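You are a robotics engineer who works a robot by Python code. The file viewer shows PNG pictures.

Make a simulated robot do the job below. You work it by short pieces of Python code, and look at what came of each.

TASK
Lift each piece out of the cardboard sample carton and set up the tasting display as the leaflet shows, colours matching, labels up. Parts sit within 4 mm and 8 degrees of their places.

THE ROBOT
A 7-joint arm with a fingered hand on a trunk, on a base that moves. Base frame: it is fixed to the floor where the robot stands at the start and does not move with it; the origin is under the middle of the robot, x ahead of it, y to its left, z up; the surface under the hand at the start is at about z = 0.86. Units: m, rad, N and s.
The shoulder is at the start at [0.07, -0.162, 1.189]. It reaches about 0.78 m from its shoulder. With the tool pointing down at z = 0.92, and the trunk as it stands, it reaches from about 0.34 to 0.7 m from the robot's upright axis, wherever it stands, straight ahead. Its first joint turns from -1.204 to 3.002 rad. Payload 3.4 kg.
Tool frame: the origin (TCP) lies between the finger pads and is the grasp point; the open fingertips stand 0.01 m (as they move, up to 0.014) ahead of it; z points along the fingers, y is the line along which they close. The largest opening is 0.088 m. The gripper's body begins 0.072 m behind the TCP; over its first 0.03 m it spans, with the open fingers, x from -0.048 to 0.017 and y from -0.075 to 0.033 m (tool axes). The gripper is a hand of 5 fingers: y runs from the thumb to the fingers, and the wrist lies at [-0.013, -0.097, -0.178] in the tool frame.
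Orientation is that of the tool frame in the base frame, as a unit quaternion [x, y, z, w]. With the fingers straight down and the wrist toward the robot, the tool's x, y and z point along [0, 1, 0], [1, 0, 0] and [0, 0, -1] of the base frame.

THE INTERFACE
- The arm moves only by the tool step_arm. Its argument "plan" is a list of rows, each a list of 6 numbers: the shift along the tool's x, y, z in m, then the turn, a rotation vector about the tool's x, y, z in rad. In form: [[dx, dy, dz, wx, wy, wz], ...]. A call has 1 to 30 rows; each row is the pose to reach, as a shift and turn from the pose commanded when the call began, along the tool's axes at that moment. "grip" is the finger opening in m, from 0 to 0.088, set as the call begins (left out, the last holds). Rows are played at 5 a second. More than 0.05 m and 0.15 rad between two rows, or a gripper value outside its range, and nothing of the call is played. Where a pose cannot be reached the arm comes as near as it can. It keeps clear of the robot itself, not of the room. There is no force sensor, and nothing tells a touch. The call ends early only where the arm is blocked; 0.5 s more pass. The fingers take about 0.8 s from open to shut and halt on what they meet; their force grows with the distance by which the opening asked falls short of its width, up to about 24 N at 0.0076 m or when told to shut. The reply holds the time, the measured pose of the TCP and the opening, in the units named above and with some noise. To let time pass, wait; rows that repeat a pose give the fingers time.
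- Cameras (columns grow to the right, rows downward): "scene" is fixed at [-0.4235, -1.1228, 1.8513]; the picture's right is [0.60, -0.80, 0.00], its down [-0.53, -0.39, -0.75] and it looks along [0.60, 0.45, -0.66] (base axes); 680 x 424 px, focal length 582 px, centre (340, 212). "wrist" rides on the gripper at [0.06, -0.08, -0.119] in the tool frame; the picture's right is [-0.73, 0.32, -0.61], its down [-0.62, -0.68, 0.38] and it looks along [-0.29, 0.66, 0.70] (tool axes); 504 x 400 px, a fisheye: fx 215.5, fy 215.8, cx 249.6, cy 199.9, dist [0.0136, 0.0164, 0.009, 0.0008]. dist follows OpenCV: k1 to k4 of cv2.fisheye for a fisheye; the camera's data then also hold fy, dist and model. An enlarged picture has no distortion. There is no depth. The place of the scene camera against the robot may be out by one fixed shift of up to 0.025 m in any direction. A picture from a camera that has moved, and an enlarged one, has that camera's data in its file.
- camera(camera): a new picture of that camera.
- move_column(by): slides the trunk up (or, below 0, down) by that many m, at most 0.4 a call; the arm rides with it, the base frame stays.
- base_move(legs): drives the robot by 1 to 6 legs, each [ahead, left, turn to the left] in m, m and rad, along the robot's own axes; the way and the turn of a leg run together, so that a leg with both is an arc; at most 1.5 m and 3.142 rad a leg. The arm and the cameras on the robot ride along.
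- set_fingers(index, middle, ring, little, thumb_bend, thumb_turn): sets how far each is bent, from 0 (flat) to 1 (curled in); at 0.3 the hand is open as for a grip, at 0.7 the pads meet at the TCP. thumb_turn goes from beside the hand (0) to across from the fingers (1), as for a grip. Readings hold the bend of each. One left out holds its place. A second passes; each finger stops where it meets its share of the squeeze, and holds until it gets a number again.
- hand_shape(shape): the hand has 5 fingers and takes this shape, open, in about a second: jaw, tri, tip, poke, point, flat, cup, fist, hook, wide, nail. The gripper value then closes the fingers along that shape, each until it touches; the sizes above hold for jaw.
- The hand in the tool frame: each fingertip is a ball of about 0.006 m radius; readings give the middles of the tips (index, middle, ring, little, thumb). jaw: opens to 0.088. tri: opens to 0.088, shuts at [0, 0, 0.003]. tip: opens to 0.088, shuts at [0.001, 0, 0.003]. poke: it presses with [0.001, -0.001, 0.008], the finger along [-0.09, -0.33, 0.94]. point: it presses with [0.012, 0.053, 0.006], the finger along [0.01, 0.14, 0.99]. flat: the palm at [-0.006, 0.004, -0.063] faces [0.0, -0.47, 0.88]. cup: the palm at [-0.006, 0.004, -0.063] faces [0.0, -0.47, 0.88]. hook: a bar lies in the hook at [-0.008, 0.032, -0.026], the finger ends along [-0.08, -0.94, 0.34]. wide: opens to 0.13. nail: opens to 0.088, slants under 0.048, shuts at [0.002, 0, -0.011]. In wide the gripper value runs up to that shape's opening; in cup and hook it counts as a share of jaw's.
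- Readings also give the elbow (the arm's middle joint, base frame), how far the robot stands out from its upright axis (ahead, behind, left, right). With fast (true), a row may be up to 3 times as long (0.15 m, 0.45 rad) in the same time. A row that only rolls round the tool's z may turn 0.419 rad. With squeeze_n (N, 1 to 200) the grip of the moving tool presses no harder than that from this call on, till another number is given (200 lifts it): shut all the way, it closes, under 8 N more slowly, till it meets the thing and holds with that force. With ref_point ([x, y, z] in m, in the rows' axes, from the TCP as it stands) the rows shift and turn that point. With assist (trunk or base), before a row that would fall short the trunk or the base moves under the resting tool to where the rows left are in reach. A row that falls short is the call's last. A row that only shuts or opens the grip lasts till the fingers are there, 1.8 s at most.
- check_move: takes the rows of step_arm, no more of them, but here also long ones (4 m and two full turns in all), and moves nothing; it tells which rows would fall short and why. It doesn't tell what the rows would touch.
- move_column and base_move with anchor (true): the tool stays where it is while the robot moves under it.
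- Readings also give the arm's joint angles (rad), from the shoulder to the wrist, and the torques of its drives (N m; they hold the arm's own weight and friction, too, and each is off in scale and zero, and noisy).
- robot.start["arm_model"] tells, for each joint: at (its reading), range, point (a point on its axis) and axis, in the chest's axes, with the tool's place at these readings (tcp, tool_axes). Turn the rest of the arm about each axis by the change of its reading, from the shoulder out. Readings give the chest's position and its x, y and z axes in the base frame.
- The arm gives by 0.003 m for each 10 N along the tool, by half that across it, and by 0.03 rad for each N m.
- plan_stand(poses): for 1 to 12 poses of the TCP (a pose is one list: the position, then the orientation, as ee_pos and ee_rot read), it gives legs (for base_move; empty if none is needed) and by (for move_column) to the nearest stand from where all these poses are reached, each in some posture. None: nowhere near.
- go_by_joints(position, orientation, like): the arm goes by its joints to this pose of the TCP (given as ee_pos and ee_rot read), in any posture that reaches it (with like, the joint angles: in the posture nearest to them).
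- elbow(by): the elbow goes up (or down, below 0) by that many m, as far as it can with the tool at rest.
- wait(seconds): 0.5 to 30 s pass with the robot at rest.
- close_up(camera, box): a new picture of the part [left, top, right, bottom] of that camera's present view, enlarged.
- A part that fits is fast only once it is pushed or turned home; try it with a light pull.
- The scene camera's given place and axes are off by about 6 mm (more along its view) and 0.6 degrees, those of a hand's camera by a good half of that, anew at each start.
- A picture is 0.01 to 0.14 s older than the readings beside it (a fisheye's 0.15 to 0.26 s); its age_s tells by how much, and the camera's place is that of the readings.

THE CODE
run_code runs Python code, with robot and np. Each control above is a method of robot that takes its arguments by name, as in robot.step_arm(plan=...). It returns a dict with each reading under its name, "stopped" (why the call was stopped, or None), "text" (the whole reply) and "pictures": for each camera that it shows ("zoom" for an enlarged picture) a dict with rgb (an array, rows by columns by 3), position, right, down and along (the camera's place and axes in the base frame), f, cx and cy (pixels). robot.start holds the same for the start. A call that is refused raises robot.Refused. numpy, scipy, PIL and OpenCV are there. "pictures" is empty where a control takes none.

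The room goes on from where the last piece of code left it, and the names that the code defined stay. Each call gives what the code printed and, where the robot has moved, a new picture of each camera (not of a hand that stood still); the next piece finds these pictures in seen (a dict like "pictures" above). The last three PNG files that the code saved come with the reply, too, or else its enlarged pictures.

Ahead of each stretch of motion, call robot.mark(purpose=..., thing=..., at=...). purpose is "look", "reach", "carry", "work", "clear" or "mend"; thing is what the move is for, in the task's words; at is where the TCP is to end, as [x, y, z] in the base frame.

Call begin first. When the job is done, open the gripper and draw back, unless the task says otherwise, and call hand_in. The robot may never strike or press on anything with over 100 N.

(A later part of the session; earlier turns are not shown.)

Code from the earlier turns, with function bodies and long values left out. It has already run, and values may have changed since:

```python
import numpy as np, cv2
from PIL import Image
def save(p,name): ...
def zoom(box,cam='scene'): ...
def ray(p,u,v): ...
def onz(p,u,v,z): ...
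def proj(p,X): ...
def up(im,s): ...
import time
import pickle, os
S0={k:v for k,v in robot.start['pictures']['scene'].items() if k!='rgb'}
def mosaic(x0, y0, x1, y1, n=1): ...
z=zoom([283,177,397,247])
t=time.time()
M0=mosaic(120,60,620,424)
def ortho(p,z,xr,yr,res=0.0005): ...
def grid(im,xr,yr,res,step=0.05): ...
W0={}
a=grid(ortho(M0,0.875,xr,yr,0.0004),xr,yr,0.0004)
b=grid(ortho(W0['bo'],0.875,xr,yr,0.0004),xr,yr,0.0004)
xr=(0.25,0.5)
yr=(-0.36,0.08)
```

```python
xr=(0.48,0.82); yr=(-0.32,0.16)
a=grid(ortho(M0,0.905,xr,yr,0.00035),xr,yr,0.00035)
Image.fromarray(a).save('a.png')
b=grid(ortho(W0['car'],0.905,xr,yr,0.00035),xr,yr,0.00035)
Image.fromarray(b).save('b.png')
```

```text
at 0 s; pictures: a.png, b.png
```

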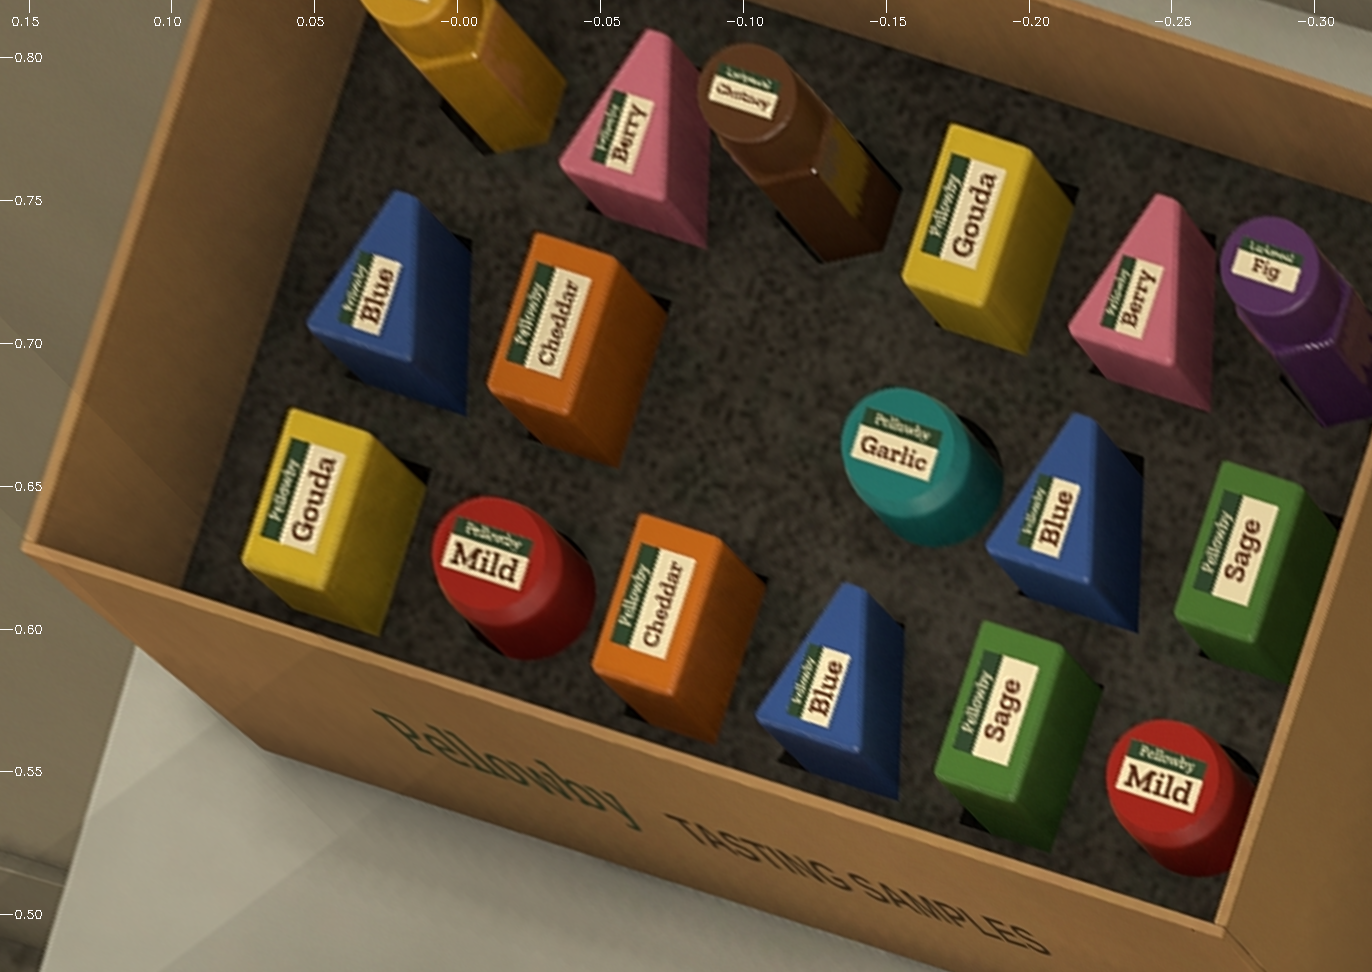

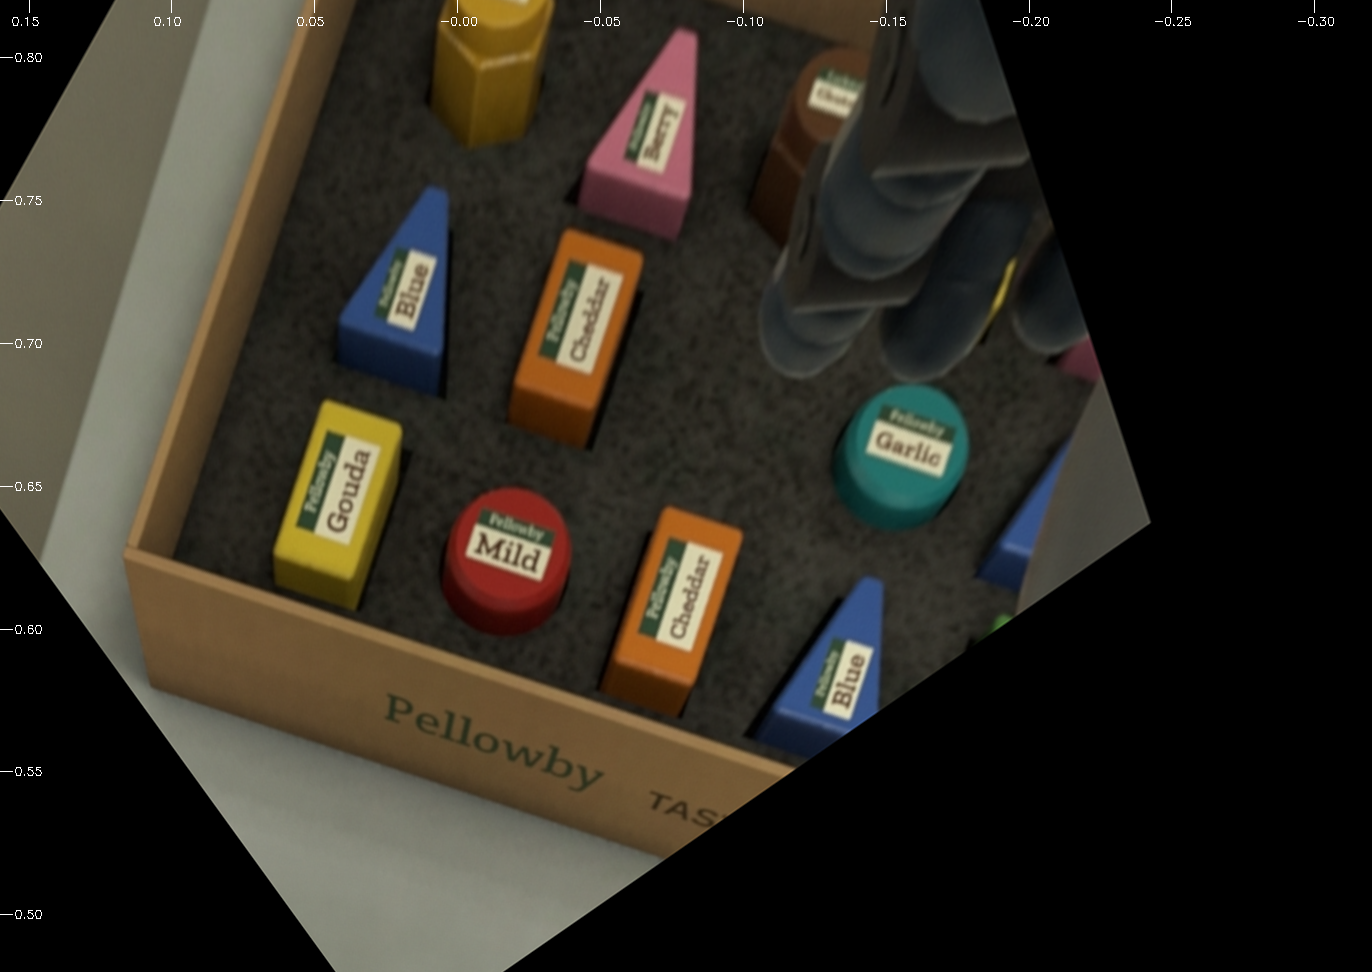

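```python
from scipy.optimize import least_squares
from scipy.spatial.transform import Rotation as Rot, Slerp
def o2w(u,v,z,xr,yr,res): return np.array([xr[1]-v*res,yr[1]-u*res,z])
def camR(p): return np.stack([p['right'],p['down'],p['along']],1)
def dirc(p,X):  # direction in camera frame of a provisional point
    d=camR(p).T@(np.asarray(X)-p['position']); return d/np.linalg.norm(d)
obs=[]
B=lambda u,v:o2w(u,v,0.875,(0.08,0.5),(-0.86,-0.3),0.0004)
Sx=lambda u,v:o2w(u,v,0.875,(0.25,0.5),(-0.36,0.08),0.0004)
C=lambda u,v:o2w(u,v,0.905,(0.48,0.82),(-0.32,0.16),0.00035)
pairs=[('s1','b',B(298.5,107),B(293.5,98.5)),('s2','b',B(180,506),B(174.5,488)),('s3','b',B(1281,398),B(1246,390.5)),
('h1','b',B(403.5,227),B(392.5,215.5)),('h2','b',B(1129.5,442),B(1096,430)),
('w2','b',B(595,433),B(577,419)),('w3','b',B(740,638),B(715,618)),('w4','b',B(973,545),B(943,531)),('b1','b',B(269,567),B(259,546)),('b2','b',B(443,620),B(427,600)),
('sh1','s',Sx(197,224),Sx(215,830-625)),('sh2','s',Sx(923,440),Sx(920,1046-625)),
('gouda','p',C(304,440),C(327,432)),('g2','p',C(314,555),C(349,545)),('mild','p',C(520,591),C(543,581)),('ched','p',C(667,659),C(692,651)),('ched2','p',C(557,378),C(591,374)),('gar','p',C(930,484),C(946,479)),('ber','p',C(630,174),C(665,172)),('blue','p',C(384,335),C(414,331)),('blue2','p',C(827,728),C(851,720)),
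('ctop','ct',C(22,548),C(123,554)),('cbot','t',C(264,749),C(151,686))]
pairs=[p for p in pairs if p[0]!='gouda']
Wc=W0['car']
def solve0():
    n=len(pairs); groups=['b','s','p','ct','t']
    def f(x):
        Rs=Rot.from_rotvec(x[3:6]).as_matrix()@camR(S0); ps=S0['position']+x[:3]
        Rw=Rot.from_rotvec(x[6:9]).as_matrix()@camR(Wc); pw=Wc['position']
        r=list(x[:3]/0.015)+list(x[3:6]/0.007)+list(x[6:9]/0.004)
        P={}
        for nm,g,a,b in pairs:
            z=x[9+groups.index(g)]
            d1=Rs@dirc(S0,a); d2=Rw@dirc(Wc,b)
            X1=ps+d1*(z-ps[2])/d1[2]; X2=pw+d2*(z-pw[2])/d2[2]
            r+=list((X1-X2)[:2]/0.0005); P[nm]=X1
        r.append((x[13]-0.86)/0.003)
        r.append((np.linalg.norm(P['h1']-P['h2'])-np.linalg.norm(P['sh1']-P['sh2']))/0.0003)
        f.P=P
        return np.array(r)
    s=least_squares(f,np.r_[np.zeros(9),0.875,0.875,0.895,0.92,0.86]); r=f(s.x)
    print(np.round(s.x,4)); print(np.round(r,1))
    for k,v in f.P.items(): print(k,np.round(v,4))
    print(np.linalg.norm(f.P['h1']-f.P['h2']))
    return s.x
x0=solve0()
```

```text
[ 0.0154  0.0183 -0.0169 -0.0013  0.0011 -0.0062 -0.0023  0.0047  0.0017
  0.8736  0.8733  0.9039  0.9225  0.8578]
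[ 1.   1.2 -1.1 -0.2  0.2 -0.9 -0.6  1.2  0.4  0.5 -0.   0.8  1.4  1.
  1.2 -0.4 -1.3 -0.9 -0.6  0.3 -0.5 -1.1 -0.3  0.5 -0.1 -0.9  0.4  0.1
 -0.   0.7  0.3  0.4 -0.5 -0.3  1.3 -1.  -3.9  0.3  0.2  0.6  2.9 -1.2
 -3.5 -0.6  3.1  1.2 -2.6  0.3  2.5  0.4 -0.1 -0.7  0.1 -0.7  0.5]
s1 [ 0.4603 -0.4202  0.8736]
s2 [ 0.3039 -0.3725  0.8736]
s3 [ 0.3441 -0.8053  0.8736]
h1 [ 0.413  -0.4611  0.8736]
h2 [ 0.3271 -0.7457  0.8736]
w2 [ 0.3317 -0.5357  0.8736]
w3 [ 0.2509 -0.5921  0.8736]
w4 [ 0.287  -0.6839  0.8736]
b1 [ 0.2798 -0.4073  0.8736]
b2 [ 0.2586 -0.4755  0.8736]
sh1 [ 0.4168 -0.0068  0.8733]
sh2 [ 0.3305 -0.2912  0.8733]
g2 [0.6271 0.0382 0.9039]
mild [ 0.6144 -0.0324  0.9039]
ched [ 0.5909 -0.0826  0.9039]
ched2 [ 0.6874 -0.0456  0.9039]
gar [ 0.6504 -0.1732  0.9039]
ber [ 0.7572 -0.0712  0.9039]
blue [0.7024 0.0136 0.9039]
blue2 [ 0.5669 -0.1373  0.9039]
ctop [0.6092 0.1133 0.9225]
cbot [0.6087 0.1133 0.8578]
0.2973017219818562
at 0 s; pictures: none, as the robot has not moved
```

```python
AM=robot.start['arm_model']
q_at=np.array(AM['at']); qr=np.array(AM['range']); Pj=np.array(AM['point']); Aj=np.array(AM['axis']); Aj/=np.linalg.norm(Aj,axis=1)[:,None]
tcp0=np.array(AM['tcp']); Rt0=np.array(AM['tool_axes']).T
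def rodr(a,t):
    K=np.array([[0,-a[2],a[1]],[a[2],0,-a[0]],[-a[1],a[0],0]]); return np.eye(3)+np.sin(t)*K+(1-np.cos(t))*K@K
def fk(q,full=False):
    R=np.eye(3); t=np.zeros(3); ps=[]; ax=[]
    for i in range(7):
        p=R@Pj[i]+t; a=R@Aj[i]; ps.append(p); ax.append(a)
        Ri=rodr(a,q[i]-q_at[i]); R=Ri@R; t=Ri@(t-p)+p
    if full: return R@tcp0+t,R@Rt0,np.array(ps),np.array(ax)
    return R@tcp0+t,R@Rt0
TH=np.radians(-16.8)
def Rdown(psi,roll=0,pitch=0):
    y=np.array([np.cos(psi),np.sin(psi),0]); z=np.array([0,0,-1.]); x=np.cross(y,z)
    return np.stack([x,y,z],1)@Rot.from_rotvec([pitch,0,0]).as_matrix()@Rot.from_rotvec([0,roll,0]).as_matrix()
def T2W(u,v,z=0): return np.array([u*np.cos(TH)-v*np.sin(TH),u*np.sin(TH)+v*np.cos(TH),z])
def W2T(p): return np.array([p[0]*np.cos(TH)+p[1]*np.sin(TH),-p[0]*np.sin(TH)+p[1]*np.cos(TH),p[2] if len(p)>2 else 0])
def ik(p,R,q0,it=60,w=0.02):
    q=q0.copy(); mid=qr.mean(1); half=(qr[:,1]-qr[:,0])/2
    for k in range(it):
        pp,RR,ps,ax=fk(q,True)
        e=np.r_[p-pp,0.3*Rot.from_matrix(R@RR.T).as_rotvec()]
        J=np.vstack([np.cross(ax,pp-ps).T,0.3*ax.T])
        Jp=J.T@np.linalg.inv(J@J.T+1e-4*np.eye(6))
        g=-((q-mid)/half)**5*0.3
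        dq=Jp@e+(np.eye(7)-Jp@J)@g*(1 if k<it-8 else 0)
        dq*=min(1,0.3/np.abs(dq).max())
        q=np.clip(q+dq,qr[:,0],qr[:,1])
    pp,RR=fk(q)
    return q,np.linalg.norm(p-pp)+0.3*np.linalg.norm(Rot.from_matrix(R@RR.T).as_rotvec())
print(np.linalg.norm(Pj[3]-Pj[1]),np.linalg.norm(Pj[5]-Pj[3]),Rt0.T@(Pj[5]-tcp0),Rt0.T@(Pj[6]-tcp0),Rt0.T@Aj[6])
def pose(u,v,z,psi): return list(T2W(u,v,z))+list(Rot.from_matrix(Rdown(TH+np.radians(psi))).as_quat())
for name,pc,pb in [('along',0,0),('across',90,90),('across-',-90,-90),('flip',90,-90)]:
    poses=[pose(0.75,0.17,0.896,pc),pose(0.60,0.23,0.896,pc),pose(0.75,-0.03,0.896,pc),pose(0.6,-0.09,0.896,pc),pose(0.36,-0.31,0.89,pb+22),pose(0.36,-0.63,0.89,pb-22),pose(0.44,-0.63,0.89,pb+28),pose(0.44,-0.31,0.89,pb-28)]
    r=robot.plan_stand(poses=poses); print(name,r['text'] if isinstance(r,dict) else r)
```

```text
0.3102954237496905 0.26256622021882403 [-0.01262147 -0.09681095 -0.1778494 ] [-0.01257506 -0.0637768  -0.13389975] [4.60914996e-05 6.01824471e-01 7.98630244e-01]
along legs: None
by: None
across legs: None
by: None
across- legs: None
by: None
flip legs: [[0.15, -0.075, 0.0], [0.0, 0.0, 0.262]]
by: 0.1
at 0 s; pictures: scene, wrist
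```

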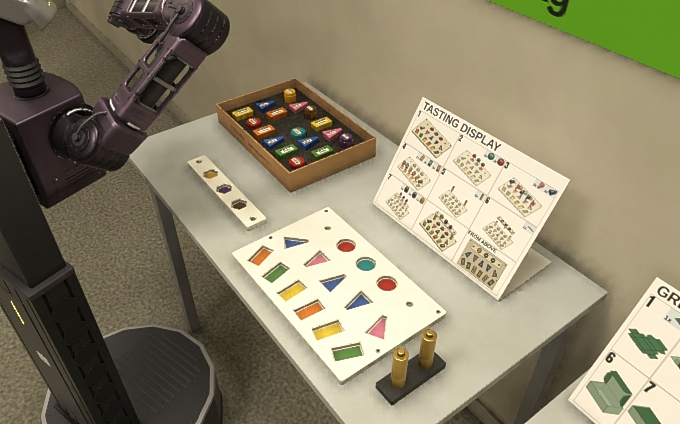

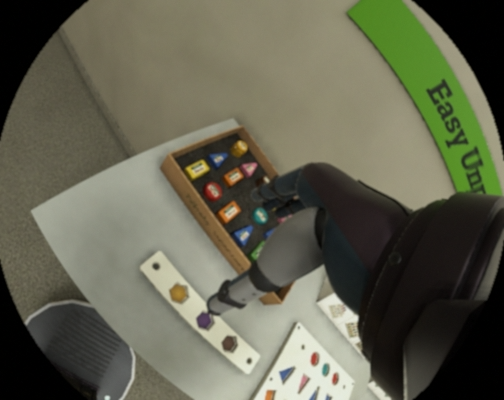

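```python
def corr(p,dp,dr):
    q=dict(p); R=Rot.from_rotvec(dr).as_matrix()
    q['position']=np.array(p['position'])+dp
    for k in('right','down','along'): q[k]=R@np.array(p[k])
    return q
SC=x0[:6].copy()
def sc(p): return corr(p,SC[:3],SC[3:6])
za=sc(zoom([0,0,340,212])); zb_=sc(zoom([0,212,340,424]))
def draw(p,pts,col=(0,255,255),s=1,im=None,closed=False):
    im=p['rgb'].copy() if im is None else im
    uv=proj(p,np.array(pts))*s
    cv2.polylines(im,[np.round(uv*16).astype(np.int32)],closed,col,1,cv2.LINE_AA,4); return im
ims=[]
for p in (za,zb_):
    im=up(p['rgb'],2)
    draw(p,[[0,0,0],[0,0,1.6]],s=2,im=im)
    a=np.linspace(0,2*np.pi,60)
    for z in (0.0,0.3): draw(p,np.c_[0.26*np.cos(a),0.26*np.sin(a),a*0+z],s=2,im=im)
    for z in (1.0,1.1,1.189): draw(p,[[0.1,0.1,z],[0.1,-0.1,z],[-0.1,-0.1,z],[-0.1,0.1,z]],(255,0,0),s=2,im=im,closed=True)
    draw(p,[[-0.1,-0.05,0.3],[-0.1,-0.05,1.0]],(0,255,0),s=2,im=im)
    draw(p,Pj+np.array(robot.start['chest position']),(255,255,0),s=2,im=im)
    ims.append(im)
Image.fromarray(np.vstack(ims)).save('a.png')
S1=sc(robot.start['pictures']['scene'])
print('leg foot',W2T(onz(S1,195,333,0)),'table corners',[W2T(onz(S1,*c,0.858)) for c in [(128,153),(606,292),(327,82),(338,424)]])
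print('leaflet',[W2T(onz(S1,*c,0.858)) for c in [(374,204),(499,300),(551,262)]])
```

```text
leg foot [3.11196618e-01 2.74264601e-01 2.22044605e-16] table corners [array([0.2629446 , 0.29455542, 0.858     ]), array([ 0.90788269, -0.8437778 ,  0.858     ]), array([0.96790961, 0.29125338, 0.858     ]), array([ 0.2484094 , -0.74136168,  0.858     ])]
leaflet [array([ 0.68782463, -0.30584543,  0.858     ]), array([ 0.70140369, -0.71830047,  0.858     ]), array([ 0.885501  , -0.71287552,  0.858     ])]
at 0 s; pictures: a.png
```

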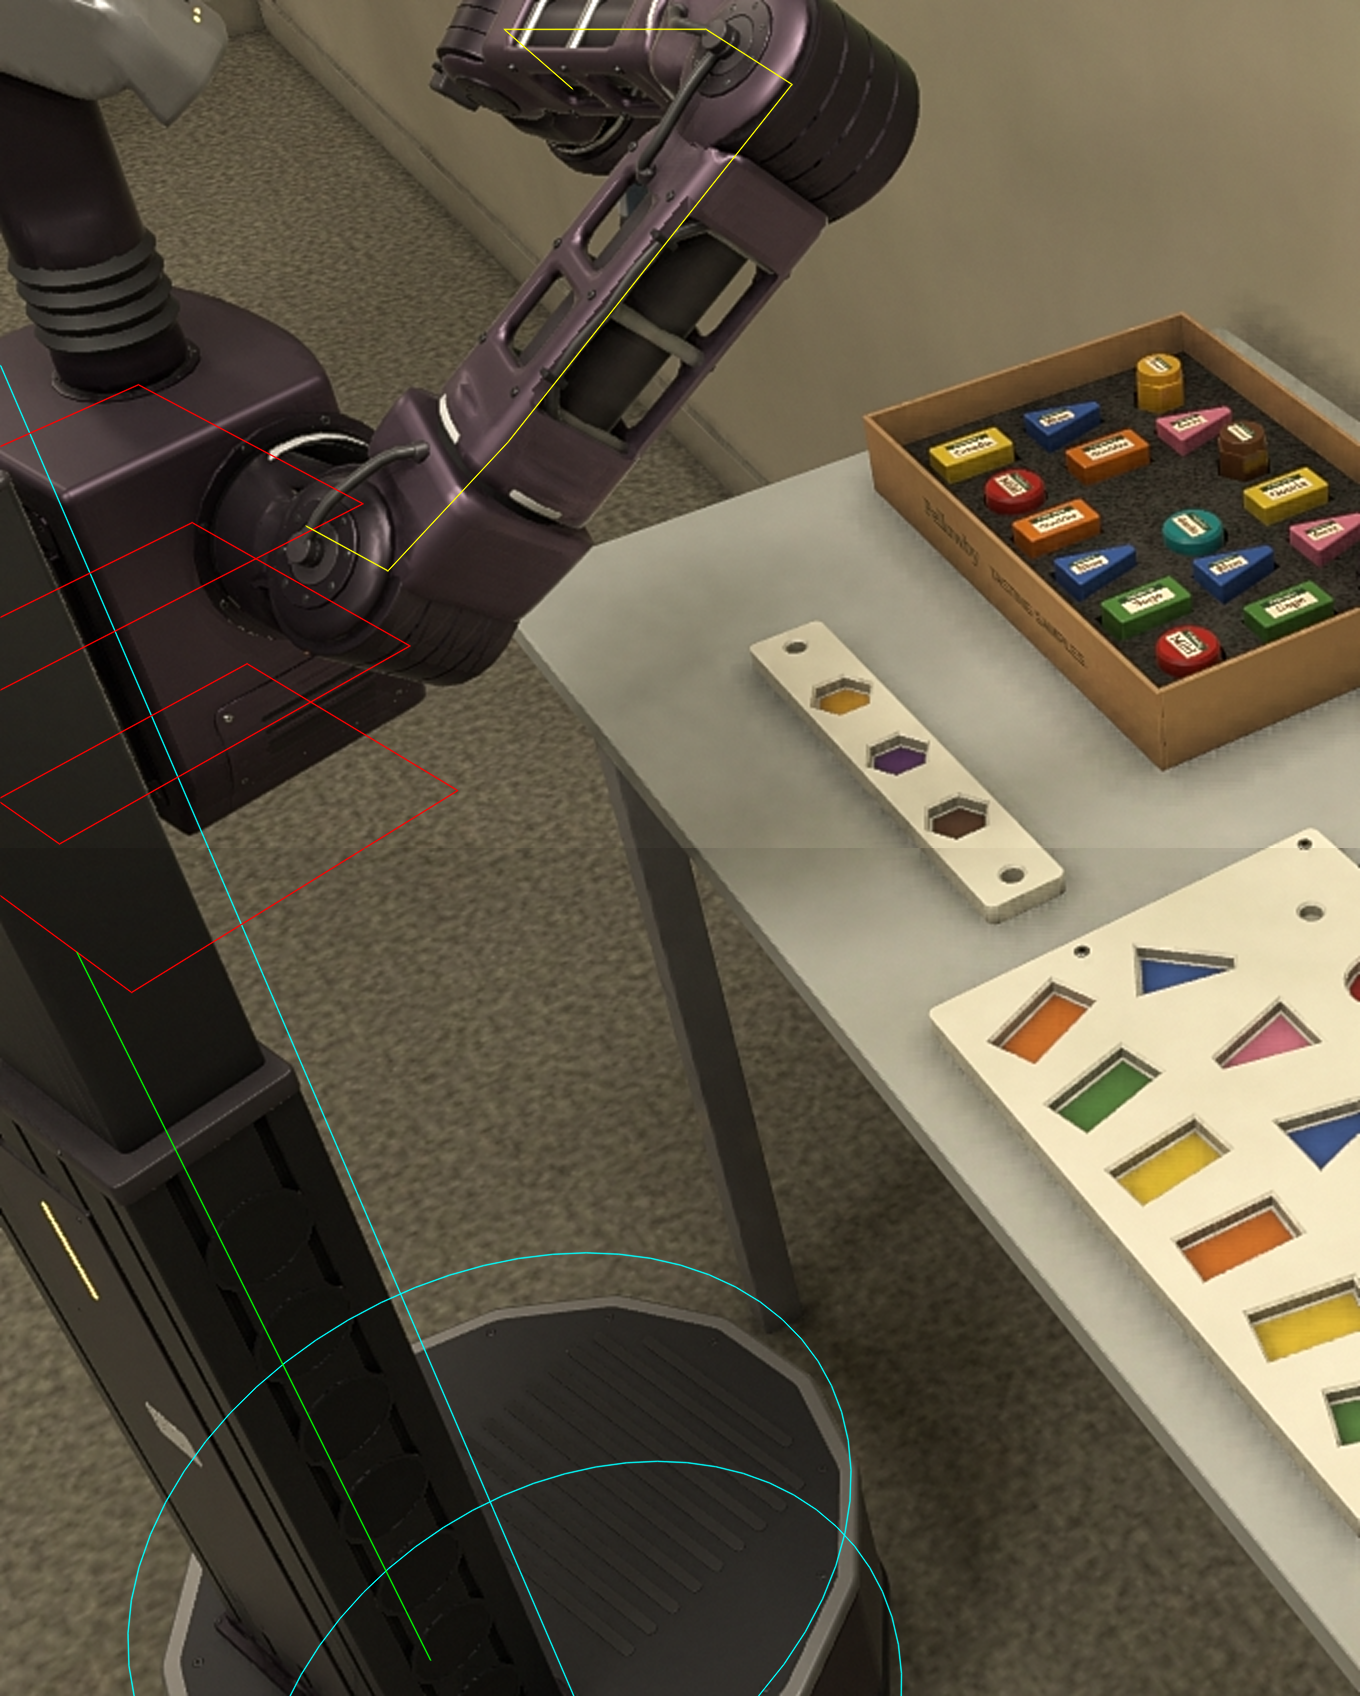

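```python
p,R,ps,ax=fk(np.zeros(7),True)
print(np.round(ps,4)); print(np.round(ax,3)); print(np.round(p,4)); print(np.round(R,3))
```

```text
[[ 6.940e-02 -9.370e-02  2.000e-04]
 [ 6.930e-02 -1.602e-01  3.000e-04]
 [ 6.940e-02 -1.603e-01 -9.240e-02]
 [ 9.800e-02 -1.606e-01 -3.086e-01]
 [ 6.960e-02 -1.607e-01 -3.922e-01]
 [ 6.970e-02 -1.610e-01 -5.697e-01]
 [ 6.980e-02 -1.610e-01 -6.246e-01]]
[[ 0.    -1.     0.001]
 [-1.     0.    -0.001]
 [ 0.    -0.001 -1.   ]
 [-0.    -1.     0.001]
 [ 0.    -0.001 -1.   ]
 [-0.    -1.     0.001]
 [ 0.    -0.001 -1.   ]]
[ 0.0402 -0.1486 -0.77  ]
[[ 0.     0.799 -0.601]
 [ 1.    -0.001 -0.001]
 [-0.001 -0.601 -0.799]]
at 0 s; pictures: none, as the robot has not moved
```

```python
R00=fk(np.zeros(7))[1]
SH=np.array([0.0694,-0.1602,0.0002]); E0=np.array([0.0286,0,-0.3089]); Wr=np.array([-0.0283,0,-0.2611]); WT=np.array([-0.0126,-0.0968,-0.1778])
def Rax(i,t):
    c,s=np.cos(t),np.sin(t); R=np.zeros(np.shape(t)+(3,3)); j,k=(i+1)%3,(i+2)%3
    R[...,i,i]=1; R[...,j,j]=c; R[...,k,k]=c; R[...,j,k]=-s; R[...,k,j]=s; return R
q4g=np.linspace(0.22,2.7,500); dg=np.linalg.norm(E0+Rax(1,-q4g)@Wr,axis=1)
PHI=np.radians(np.arange(-180,180,6.))
def aik(p,R):
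    # p,R in chest frame; returns all solutions (n,7), margins, elbow positions
    W=p+R@WT-SH; d=np.linalg.norm(W)
    if d>dg[0] or d<dg[-1]: return None
    q4=np.interp(d,dg[::-1],q4g[::-1]); R4=Rax(1,np.array(-q4)); w0=E0+R4@Wr
    n=W/d; a=w0/d
    def fr(n,ref):
        b=np.cross(n,ref); b/=np.linalg.norm(b); return np.stack([n,b,np.cross(n,b)],1)
    Rr=fr(n,np.array([0,0.01,1.]))@fr(a,np.array([0,1.,0])).T
    Rs=Rot.from_rotvec(PHI[:,None]*n).as_matrix()@Rr
    # Rs=Ry(a)Rx(b)Rz(c)
    out=[];els=[]
    b0=np.arcsin(np.clip(-Rs[:,1,2],-1,1))
    Rw=np.transpose(Rs@R4,(0,2,1))@(R@R00.T)
    for b in (b0,np.pi*np.sign(b0)-b0):
        sg=np.sign(np.cos(b)); A=np.arctan2(sg*Rs[:,0,2],sg*Rs[:,2,2]); Cc=np.arctan2(sg*Rs[:,1,0],sg*Rs[:,1,1])
        for s in (1,-1):
            be=s*np.arccos(np.clip(Rw[:,2,2],-1,1)); al=np.arctan2(s*Rw[:,1,2],s*Rw[:,0,2]); ga=np.arctan2(s*Rw[:,2,1],-s*Rw[:,2,0])
            out.append(np.stack([-A,-b,-Cc,0*A+q4,-al,-be,-ga],1)); els.append(SH+Rs@E0)
    Q=np.concatenate(out); El=np.concatenate(els)
    m=np.minimum(Q-qr[:,0],qr[:,1]-Q); m[:,3]=min(qr[3,1]-q4,q4-0.35)
    return Q,m.min(1),El
pp,RR=fk(q_at); Q,m,El=aik(pp,RR); i=np.argmin(np.abs(Q-q_at).sum(1)); print(Q[i],q_at)
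def tochest(p,R,st):
    # st: u,v,heading(rel table),chest z
    c=T2W(st[0],st[1],st[3]); Rc=Rax(2,np.array(TH+st[2])); return Rc.T@(p-c),Rc.T@R
def margin(u,v,z,psi,st,ret=False,roll=0,pitch=0):
    p,R=tochest(T2W(u,v,z),Rdown(TH+np.radians(psi),roll,pitch),st)
    s=aik(p,R)
    if s is None:
        d=np.linalg.norm(p+R@WT-SH); return -0.15-5*abs(d-np.clip(d,dg[-1],dg[0]))
    Q,m,El=s
    m=np.minimum(m,5*(El[:,2]+st[3]-1.05))
    m=np.where((Q[:,5]<0)&(Q[:,1]<1.45),m,m-1)
    W=p+R@WT
    dch=np.linalg.norm(np.maximum(0,np.abs(W-[0.06,0,-0.03])-[0.09,0.1,0.13]))
    m=np.minimum(m,5*(dch-0.09))
    i=np.argmax(m)
    return (m[i],Q[i],El[i]) if ret else m[i]
for st in [(0.15,-0.03,0.,1.2),(0.18,-0.03,0.0,1.3),(0.18,-0.1,0.3,1.25)]:
    print(st)
    for nm,u,v in [('gouda',0.60,0.23),('honey',0.77,0.225),('berry',0.77,0.16),('fig',0.77,-0.09),('mildR',0.6,-0.09),('c3',0.53,-0.55),('w1',0.44,-0.31),('w5',0.44,-0.63),('b1',0.35,-0.31),('b6',0.35,-0.63),('post',0.42,-0.76)]:
        print('%6s'%nm,' '.join('%5.2f'%margin(u,v,0.9,ps,st) for ps in range(-150,151,30)))
```

```text
[ 2.39279924  0.47190002 -1.7945875   2.19456865  1.61514403 -1.36346619
  1.70209695] [ 2.38674  0.47333 -1.78809  2.19528  1.61286 -1.37008  1.70362]
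(0.15, -0.03, 0.0, 1.2)
 gouda -0.66 -0.64 -0.52 -0.31 -0.25 -0.02  0.16  0.25  0.21 -0.07 -0.38
 honey -1.27 -1.21 -1.05 -0.82 -0.57 -0.38 -0.31 -0.38 -0.58 -0.82 -1.05
 berry -1.08 -1.01 -0.84 -0.60 -0.36 -0.18  0.07 -0.23 -0.43 -0.68 -0.90
   fig -0.58 -0.44 -0.22  0.13  0.31  0.52  0.61  0.59 -0.17 -0.40 -0.56
 mildR -0.03 -0.10  0.03  0.13  0.15  0.25  0.39  0.54  0.60  0.45  0.18
    c3  0.35  0.45  0.43  0.49  0.40  0.39  0.46  0.16 -0.33 -0.21 -0.17
    w1  0.01 -0.08 -0.13 -0.11 -0.15 -0.06  0.10  0.25  0.31  0.22  0.20
    w5  0.48  0.58  0.59  0.50  0.41  0.35  0.25 -0.16 -0.27 -0.29 -0.20
    b1 -0.03 -0.11 -0.22 -0.34 -0.32 -0.16 -0.04  0.10  0.21  0.24  0.25
    b6  0.58  0.59  0.57  0.49  0.57  0.43  0.25 -0.05 -0.33 -0.29 -0.01
  post -0.26  0.43  0.55  0.53  0.32 -0.31 -0.55 -0.74 -0.84 -0.83 -0.71
(0.18, -0.03, 0.0, 1.3)
 gouda -0.69 -0.68 -0.57 -0.38 -0.38 -0.03  0.15  0.23  0.18 -0.18 -0.41
 honey -1.26 -1.21 -1.06 -0.84 -0.60 -0.41 -0.34 -0.40 -0.58 -0.82 -1.04
 berry -1.08 -1.01 -0.85 -0.62 -0.39 -0.21 -0.16 -0.25 -0.44 -0.68 -0.89
   fig -0.57 -0.44 -0.23  0.19  0.34  0.56  0.71  0.61 -0.17 -0.39 -0.55
 mildR  0.06  0.01 -0.11  0.02  0.06  0.19  0.50  0.63  0.71  0.55  0.30
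    c3  0.45  0.45  0.43  0.50  0.57  0.61  0.58  0.18 -0.22 -0.27 -0.22
    w1  0.10 -0.01 -0.11 -0.08  0.09  0.16  0.29  0.44  0.57  0.47  0.27
    w5  0.52  0.58  0.53  0.46  0.45  0.52  0.30 -0.26 -0.36 -0.37 -0.27
    b1  0.06 -0.06 -0.04 -0.02  0.01  0.10  0.21  0.19  0.19  0.42  0.30
    b6  0.55  0.52  0.44  0.34  0.35  0.36  0.27 -0.18 -0.24 -0.21 -0.01
  post -0.33  0.11  0.47  0.40 -0.20 -0.42 -0.65 -0.83 -0.92 -0.90 -0.77
(0.18, -0.1, 0.3, 1.25)
 gouda -0.64 -0.65 -0.56 -0.38 -0.25  0.04  0.26  0.38  0.39  0.22 -0.32
 honey -1.17 -1.14 -1.00 -0.79 -0.54 -0.33 -0.23 -0.27 -0.44 -0.68 -0.92
 berry -0.96 -0.91 -0.77 -0.54 -0.30  0.19  0.39  0.27 -0.27 -0.51 -0.74
   fig -0.36 -0.24 -0.01  0.12  0.24  0.44  0.69  0.68  0.58  0.10 -0.29
 mildR  0.11  0.07  0.01 -0.10  0.04  0.07  0.26  0.36  0.55  0.60  0.39
    c3  0.52  0.55  0.50  0.38  0.30  0.29  0.28  0.34  0.04  0.01  0.11
    w1  0.04 -0.02 -0.16 -0.16 -0.15 -0.13 -0.02  0.12  0.17  0.19  0.24
    w5  0.51  0.49  0.44  0.52  0.40  0.34  0.23  0.05 -0.07 -0.07  0.13
    b1 -0.06 -0.15 -0.19 -0.22 -0.18 -0.14 -0.05  0.03  0.08  0.10  0.08
    b6  0.45  0.48  0.47  0.42  0.24  0.17  0.03 -0.10 -0.08  0.09  0.31
  post  0.41  0.47  0.59  0.62  0.26  0.12 -0.35 -0.52 -0.60 -0.57 -0.43
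at 0 s; pictures: none, as the robot has not moved
```

```python
def orthoT(p,z,ur,vr,res):
    us=np.arange(ur[1],ur[0],-res); vs=np.arange(vr[1],vr[0],-res)
    U,V=np.meshgrid(us,vs,indexing='ij')
    X=np.stack([U*np.cos(TH)-V*np.sin(TH),U*np.sin(TH)+V*np.cos(TH),np.full_like(U,z)],-1)
    uv=proj(p,X).astype(np.float32)
    return cv2.remap(p['rgb'],uv[...,0],uv[...,1],cv2.INTER_CUBIC)
M1=sc(M0)
ur=(0.53,0.86); vr=(-0.16,0.31)
Image.fromarray(grid(orthoT(M1,0.904,ur,vr,1/3000),ur,vr,1/3000)).save('a.png')
ur=(0.27,0.60); vr=(-0.80,-0.24)
Image.fromarray(grid(orthoT(M1,0.8736,ur,vr,1/2500),ur,vr,1/2500)).save('b.png')
```

```text
at 0 s; pictures: a.png, b.png
```

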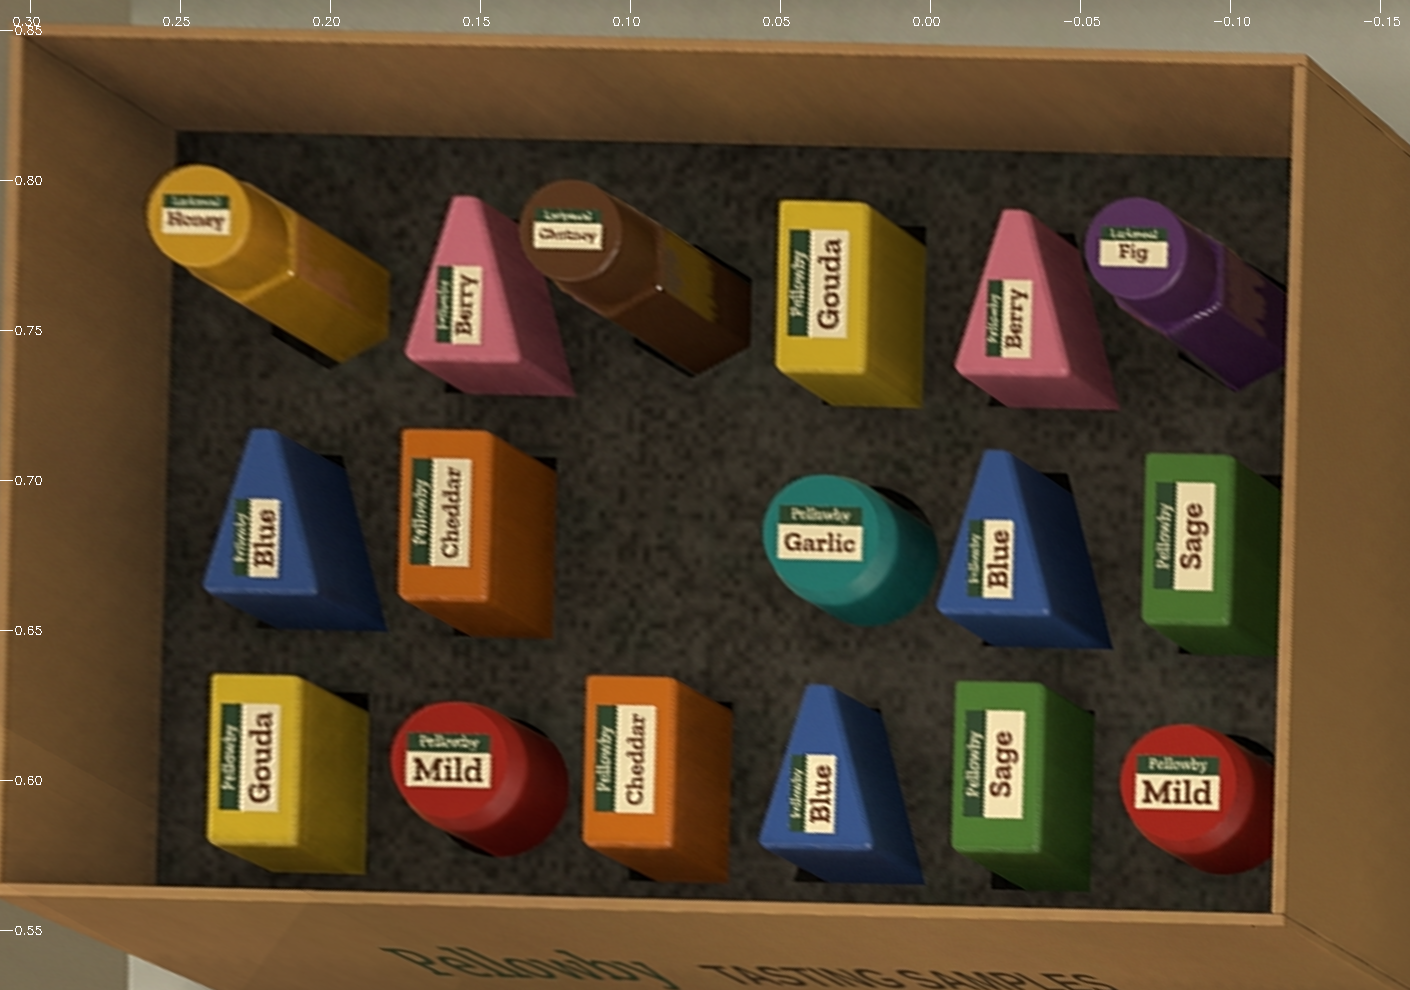

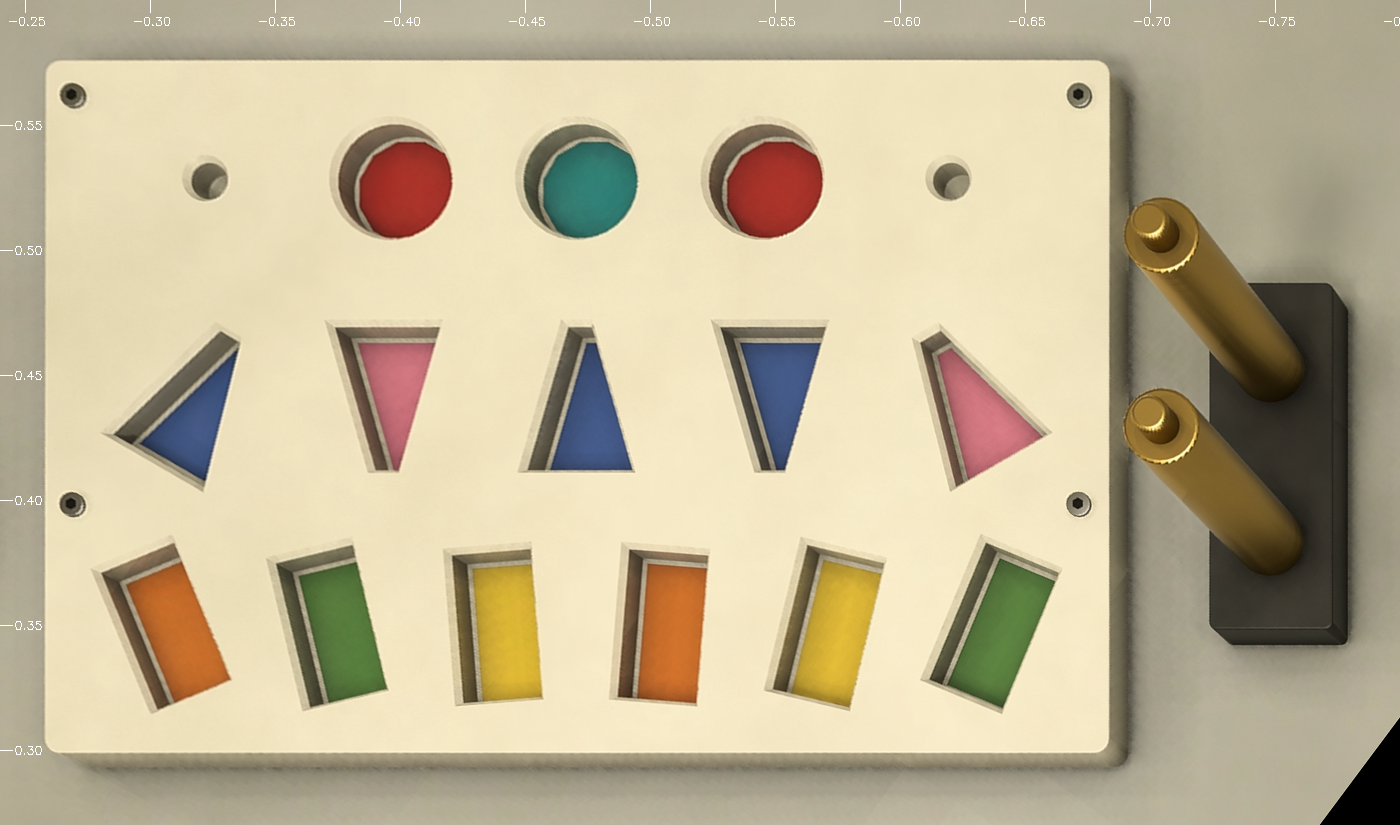

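```python
PICK={'goudaF':(0.6067,0.2257),'mildL':(0.606,0.160),'chedF':(0.606,0.1003),'blueF':(0.600,0.0377),'sageF':(0.6043,-0.0223),'mildR':(0.598,-0.083),
'blueL':(0.685,0.2227),'chedM':(0.688,0.1617),'garlic':(0.681,0.036),'blueR':(0.678,-0.022),'sageM':(0.68,-0.086),
'honey':(0.77,0.218),'berryL':(0.762,0.155),'chutney':(0.766,0.096),'goudaB':(0.764,0.036),'berryR':(0.757,-0.028),'fig':(0.76,-0.09)}
PL={'c1':(0.529,-0.397,0),'c2':(0.529,-0.471,0),'c3':(0.529,-0.545,0),
'w1':(0.435,-0.313,-30),'w2':(0.447,-0.394,180),'w3':(0.436,-0.471,0),'w4':(0.447,-0.548,180),'w5':(0.435,-0.629,30),
'b1':(0.35,-0.305,22.5),'b2':(0.35,-0.371,13.5),'b3':(0.35,-0.438,4.5),'b4':(0.35,-0.504,-4.5),'b5':(0.35,-0.571,-13.5),'b6':(0.35,-0.637,-22.5)}
# lookup table of margin over wrist position (chest frame) and heading
PHI=np.radians(np.arange(-180,180,10.))
import itertools
def mtab_entry(W,psi):
    R=Rdown(psi); p=W-R@WT
    s=aik(p,R)
    if s is None:
        d=np.linalg.norm(W-SH); return -0.15-5*abs(d-np.clip(d,dg[-1],dg[0]))
    Q,m,El=s
    m=np.minimum(m,5*(El[:,2]-W[2]+0.04))
    m=np.where((Q[:,5]<0)&(Q[:,1]<1.45),m,m-1)
    dch=np.linalg.norm(np.maximum(0,np.abs(W-[0.06,0,-0.03])-[0.09,0.1,0.13]))
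    return min(m.max(),5*(dch-0.09))
gx=np.arange(-0.3,0.66,0.04); gy=np.arange(-0.76,0.4,0.04); gz=np.array([-0.37,-0.31,-0.25,-0.19,-0.13,-0.07,-0.01]); gp=np.radians(np.arange(-180,181,15.))
t=time.time()
MT=np.zeros((len(gx),len(gy),len(gz),len(gp)))
def fill(i):
    for j,y in enumerate(gy):
        for k,z in enumerate(gz):
            for l,ps in enumerate(gp): MT[i,j,k,l]=mtab_entry(np.array([gx[i],y,z]),ps)
done_i=0
while done_i<len(gx) and time.time()-t<50:
    fill(done_i); done_i+=1
print(done_i,len(gx),time.time()-t)
```

```text
12 24 50.13881158828735
at 0 s; pictures: none, as the robot has not moved
```

```python
t=time.time()
while done_i<len(gx):
    fill(done_i); done_i+=1
from scipy.interpolate import RegularGridInterpolator
MI=RegularGridInterpolator((gx,gy,gz,gp),MT,bounds_error=False,fill_value=-1)
ST=np.array(list(itertools.product(np.arange(0.06,0.25,0.02),np.arange(-0.4,0.11,0.025),np.radians(np.arange(-40,71,10)),np.arange(1.15,1.43,0.03))))
colu=np.max([ST[:,0]+a*np.cos(ST[:,2])-b*np.sin(ST[:,2]) for a in(-0.015,-0.14) for b in(0.07,-0.07)],0)
ST=ST[(colu<0.215)&(np.hypot(ST[:,0]-0.31,ST[:,1]-0.27)>0.33)]
_mc={}
def mS(u,v,psi,z=0.9):
    key=(u,v,round(psi%360,1),z)
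    if key in _mc: return _mc[key]
    ps=np.radians(psi); R=Rdown(ps); W=np.array([u,v,z])+R@WT
    du=W[0]-ST[:,0]; dv=W[1]-ST[:,1]; c,s=np.cos(ST[:,2]),np.sin(ST[:,2])
    o=[]
    for dz in (0,0.05):
        o.append(MI(np.stack([c*du+s*dv,-s*du+c*dv,W[2]+dz-ST[:,3],(ps-ST[:,2]+np.pi)%(2*np.pi)-np.pi],1)))
    _mc[key]=np.minimum(*o); return _mc[key]
def job(pk,pl,opts):
    # opts: list of (psi at pick, extra turn)
    a=np.array([np.minimum(mS(*PICK[pk],ps),mS(PL[pl][0],PL[pl][1],ps+PL[pl][2]+ex,0.89)) for ps,ex in opts])
    return a.max(0),a.argmax(0)
def phase(assigns,opts,show=3,name=''):
    best=None
    res=[]
    for asg in assigns:
        js=[job(a,b,opts) for a,b in asg]; res.append((np.min([j[0] for j in js],0),js))
    Mx=np.array([r[0] for r in res]); m=Mx.max(0)
    for i in np.argsort(-m)[:show]:
        k=Mx[:,i].argmax(); print(name,'%.2f'%m[i],np.round(ST[i]*[1,1,57.3,1],3),[(a,b,opts[j[1][i]],round(j[0][i],2)) for (a,b),j in zip(assigns[k],res[k][1])])
    return m
RA=[[('mildL',a),('garlic','c2'),('mildR',b)] for a,b in(('c1','c3'),('c3','c1'))]
mr=phase(RA,[(p,0) for p in (0,30,45,60,90)],name='rounds')
mr90=phase(RA,[(90,0)],name='rounds90')
WA=[list(zip(['blueF','blueL','blueR'],b))+list(zip(['berryL','berryR'],p)) for b in itertools.permutations(['w1','w3','w4']) for p in itertools.permutations(['w2','w5'])]
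mw=phase(WA,[(90,0),(-90,0)],name='wedge across')
mw2=phase(WA,[(90,0),(-90,0),(0,0)],name='wedge any')
BA=[list(zip(['chedF','chedM'],a))+list(zip(['sageF','sageM'],b))+list(zip(['goudaF','goudaB'],c)) for a in itertools.permutations(['b1','b4']) for b in itertools.permutations(['b2','b6']) for c in itertools.permutations(['b3','b5'])]
mb=phase(BA,[(90,0)],name='bars across')
mb2=phase(BA,[(90,0),(90,180),(-90,0)],name='bars flip')
mb3=phase(BA,[(0,0)],name='bars along')
```

```text
rounds 0.48 [ 0.08  -0.05  10.001  1.27 ] [('mildL', 'c1', (45, 0), np.float64(0.51)), ('garlic', 'c2', (30, 0), np.float64(0.51)), ('mildR', 'c3', (30, 0), np.float64(0.48))]
rounds 0.48 [ 0.14  -0.05  10.001  1.33 ] [('mildL', 'c1', (60, 0), np.float64(0.54)), ('garlic', 'c2', (30, 0), np.float64(0.49)), ('mildR', 'c3', (30, 0), np.float64(0.48))]
rounds 0.47 [ 0.12  -0.05  10.001  1.33 ] [('mildL', 'c1', (60, 0), np.float64(0.52)), ('garlic', 'c2', (30, 0), np.float64(0.55)), ('mildR', 'c3', (30, 0), np.float64(0.47))]
rounds90 0.25 [ 0.2   -0.15  20.001  1.39 ] [('mildL', 'c1', (90, 0), np.float64(0.29)), ('garlic', 'c2', (90, 0), np.float64(0.33)), ('mildR', 'c3', (90, 0), np.float64(0.25))]
rounds90 0.23 [ 0.18  -0.15  20.001  1.36 ] [('mildL', 'c1', (90, 0), np.float64(0.3)), ('garlic', 'c2', (90, 0), np.float64(0.29)), ('mildR', 'c3', (90, 0), np.float64(0.23))]
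rounds90 0.22 [ 0.16  -0.15  20.001  1.36 ] [('mildL', 'c1', (90, 0), np.float64(0.22)), ('garlic', 'c2', (90, 0), np.float64(0.34)), ('mildR', 'c3', (90, 0), np.float64(0.26))]
wedge across 0.16 [ 8.0000e-02 -5.0000e-02  6.0004e+01  1.1800e+00] [('blueF', 'w1', (-90, 0), np.float64(0.16)), ('blueL', 'w4', (90, 0), np.float64(0.19)), ('blueR', 'w3', (-90, 0), np.float64(0.4)), ('berryL', 'w2', (90, 0), np.float64(0.26)), ('berryR', 'w5', (-90, 0), np.float64(0.16))]
wedge across 0.16 [ 0.12  -0.075 60.004  1.33 ] [('blueF', 'w1', (-90, 0), np.float64(0.18)), ('blueL', 'w4', (90, 0), np.float64(0.21)), ('blueR', 'w3', (-90, 0), np.float64(0.17)), ('berryL', 'w2', (90, 0), np.float64(0.16)), ('berryR', 'w5', (-90, 0), np.float64(0.33))]
wedge across 0.16 [8.0000e-02 2.5000e-02 5.0004e+01 1.2100e+00] [('blueF', 'w1', (-90, 0), np.float64(0.19)), ('blueL', 'w4', (90, 0), np.float64(0.16)), ('blueR', 'w3', (-90, 0), np.float64(0.39)), ('berryL', 'w2', (90, 0), np.float64(0.29)), ('berryR', 'w5', (-90, 0), np.float64(0.16))]
wedge any 0.22 [ 1.4000e-01 -2.5000e-02  5.0004e+01  1.3300e+00] [('blueF', 'w4', (90, 0), np.float64(0.22)), ('blueL', 'w3', (0, 0), np.float64(0.23)), ('blueR', 'w1', (-90, 0), np.float64(0.24)), ('berryL', 'w2', (90, 0), np.float64(0.22)), ('berryR', 'w5', (-90, 0), np.float64(0.35))]
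wedge any 0.20 [ 1.6000e-01 -2.5000e-02  5.0004e+01  1.3300e+00] [('blueF', 'w4', (90, 0), np.float64(0.21)), ('blueL', 'w3', (0, 0), np.float64(0.21)), ('blueR', 'w1', (-90, 0), np.float64(0.2)), ('berryL', 'w2', (90, 0), np.float64(0.2)), ('berryR', 'w5', (-90, 0), np.float64(0.33))]
wedge any 0.20 [ 1.4000e-01 -5.0000e-02  5.0004e+01  1.3300e+00] [('blueF', 'w4', (90, 0), np.float64(0.2)), ('blueL', 'w3', (0, 0), np.float64(0.22)), ('blueR', 'w1', (-90, 0), np.float64(0.21)), ('berryL', 'w2', (90, 0), np.float64(0.21)), ('berryR', 'w5', (-90, 0), np.float64(0.37))]
bars across 0.01 [ 0.22  -0.075  0.     1.27 ] [('chedF', 'b1', (90, 0), np.float64(0.04)), ('chedM', 'b4', (90, 0), np.float64(0.17)), ('sageF', 'b2', (90, 0), np.float64(0.18)), ('sageM', 'b6', (90, 0), np.float64(0.01)), ('goudaF', 'b3', (90, 0), np.float64(0.09)), ('goudaB', 'b5', (90, 0), np.float64(0.08))]
bars across 0.01 [ 0.22  -0.075  0.     1.3  ] [('chedF', 'b1', (90, 0), np.float64(0.11)), ('chedM', 'b4', (90, 0), np.float64(0.09)), ('sageF', 'b2', (90, 0), np.float64(0.16)), ('sageM', 'b6', (90, 0), np.float64(0.01)), ('goudaF', 'b3', (90, 0), np.float64(0.05)), ('goudaB', 'b5', (90, 0), np.float64(0.1))]
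bars across 0.01 [ 0.2   -0.075  0.     1.27 ] [('chedF', 'b1', (90, 0), np.float64(0.08)), ('chedM', 'b4', (90, 0), np.float64(0.1)), ('sageF', 'b2', (90, 0), np.float64(0.19)), ('sageM', 'b6', (90, 0), np.float64(0.01)), ('goudaF', 'b3', (90, 0), np.float64(0.06)), ('goudaB', 'b5', (90, 0), np.float64(0.04))]
bars flip 0.24 [ 0.16  -0.05  30.002  1.27 ] [('chedF', 'b1', (90, 0), np.float64(0.26)), ('chedM', 'b4', (90, 180), np.float64(0.26)), ('sageF', 'b2', (90, 0), np.float64(0.39)), ('sageM', 'b6', (90, 180), np.float64(0.46)), ('goudaF', 'b3', (90, 0), np.float64(0.24)), ('goudaB', 'b5', (90, 180), np.float64(0.48))]
bars flip 0.23 [ 0.12   0.    30.002  1.27 ] [('chedF', 'b1', (90, 0), np.float64(0.38)), ('chedM', 'b4', (90, 180), np.float64(0.48)), ('sageF', 'b2', (90, 0), np.float64(0.27)), ('sageM', 'b6', (90, 180), np.float64(0.29)), ('goudaF', 'b3', (90, 180), np.float64(0.23)), ('goudaB', 'b5', (90, 180), np.float64(0.35))]
bars flip 0.23 [ 0.16  -0.025 20.001  1.24 ] [('chedF', 'b1', (90, 0), np.float64(0.24)), ('chedM', 'b4', (90, 180), np.float64(0.23)), ('sageF', 'b2', (90, 0), np.float64(0.41)), ('sageM', 'b6', (90, 180), np.float64(0.56)), ('goudaF', 'b3', (90, 0), np.float64(0.26)), ('goudaB', 'b5', (90, 180), np.float64(0.5))]
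bars along 0.24 [ 0.08  -0.05  30.002  1.36 ] [('chedF', 'b1', (0, 0), np.float64(0.25)), ('chedM', 'b4', (0, 0), np.float64(0.25)), ('sageF', 'b2', (0, 0), np.float64(0.26)), ('sageM', 'b6', (0, 0), np.float64(0.32)), ('goudaF', 'b3', (0, 0), np.float64(0.28)), ('goudaB', 'b5', (0, 0), np.float64(0.24))]
bars along 0.24 [ 0.08   0.    20.001  1.33 ] [('chedF', 'b1', (0, 0), np.float64(0.26)), ('chedM', 'b4', (0, 0), np.float64(0.31)), ('sageF', 'b2', (0, 0), np.float64(0.24)), ('sageM', 'b6', (0, 0), np.float64(0.28)), ('goudaF', 'b3', (0, 0), np.float64(0.25)), ('goudaB', 'b5', (0, 0), np.float64(0.32))]
bars along 0.23 [ 0.1    0.    20.001  1.33 ] [('chedF', 'b1', (0, 0), np.float64(0.25)), ('chedM', 'b4', (0, 0), np.float64(0.28)), ('sageF', 'b2', (0, 0), np.float64(0.23)), ('sageM', 'b6', (0, 0), np.float64(0.27)), ('goudaF', 'b3', (0, 0), np.float64(0.23)), ('goudaB', 'b5', (0, 0), np.float64(0.35))]
at 0 s; pictures: none, as the robot has not moved
```

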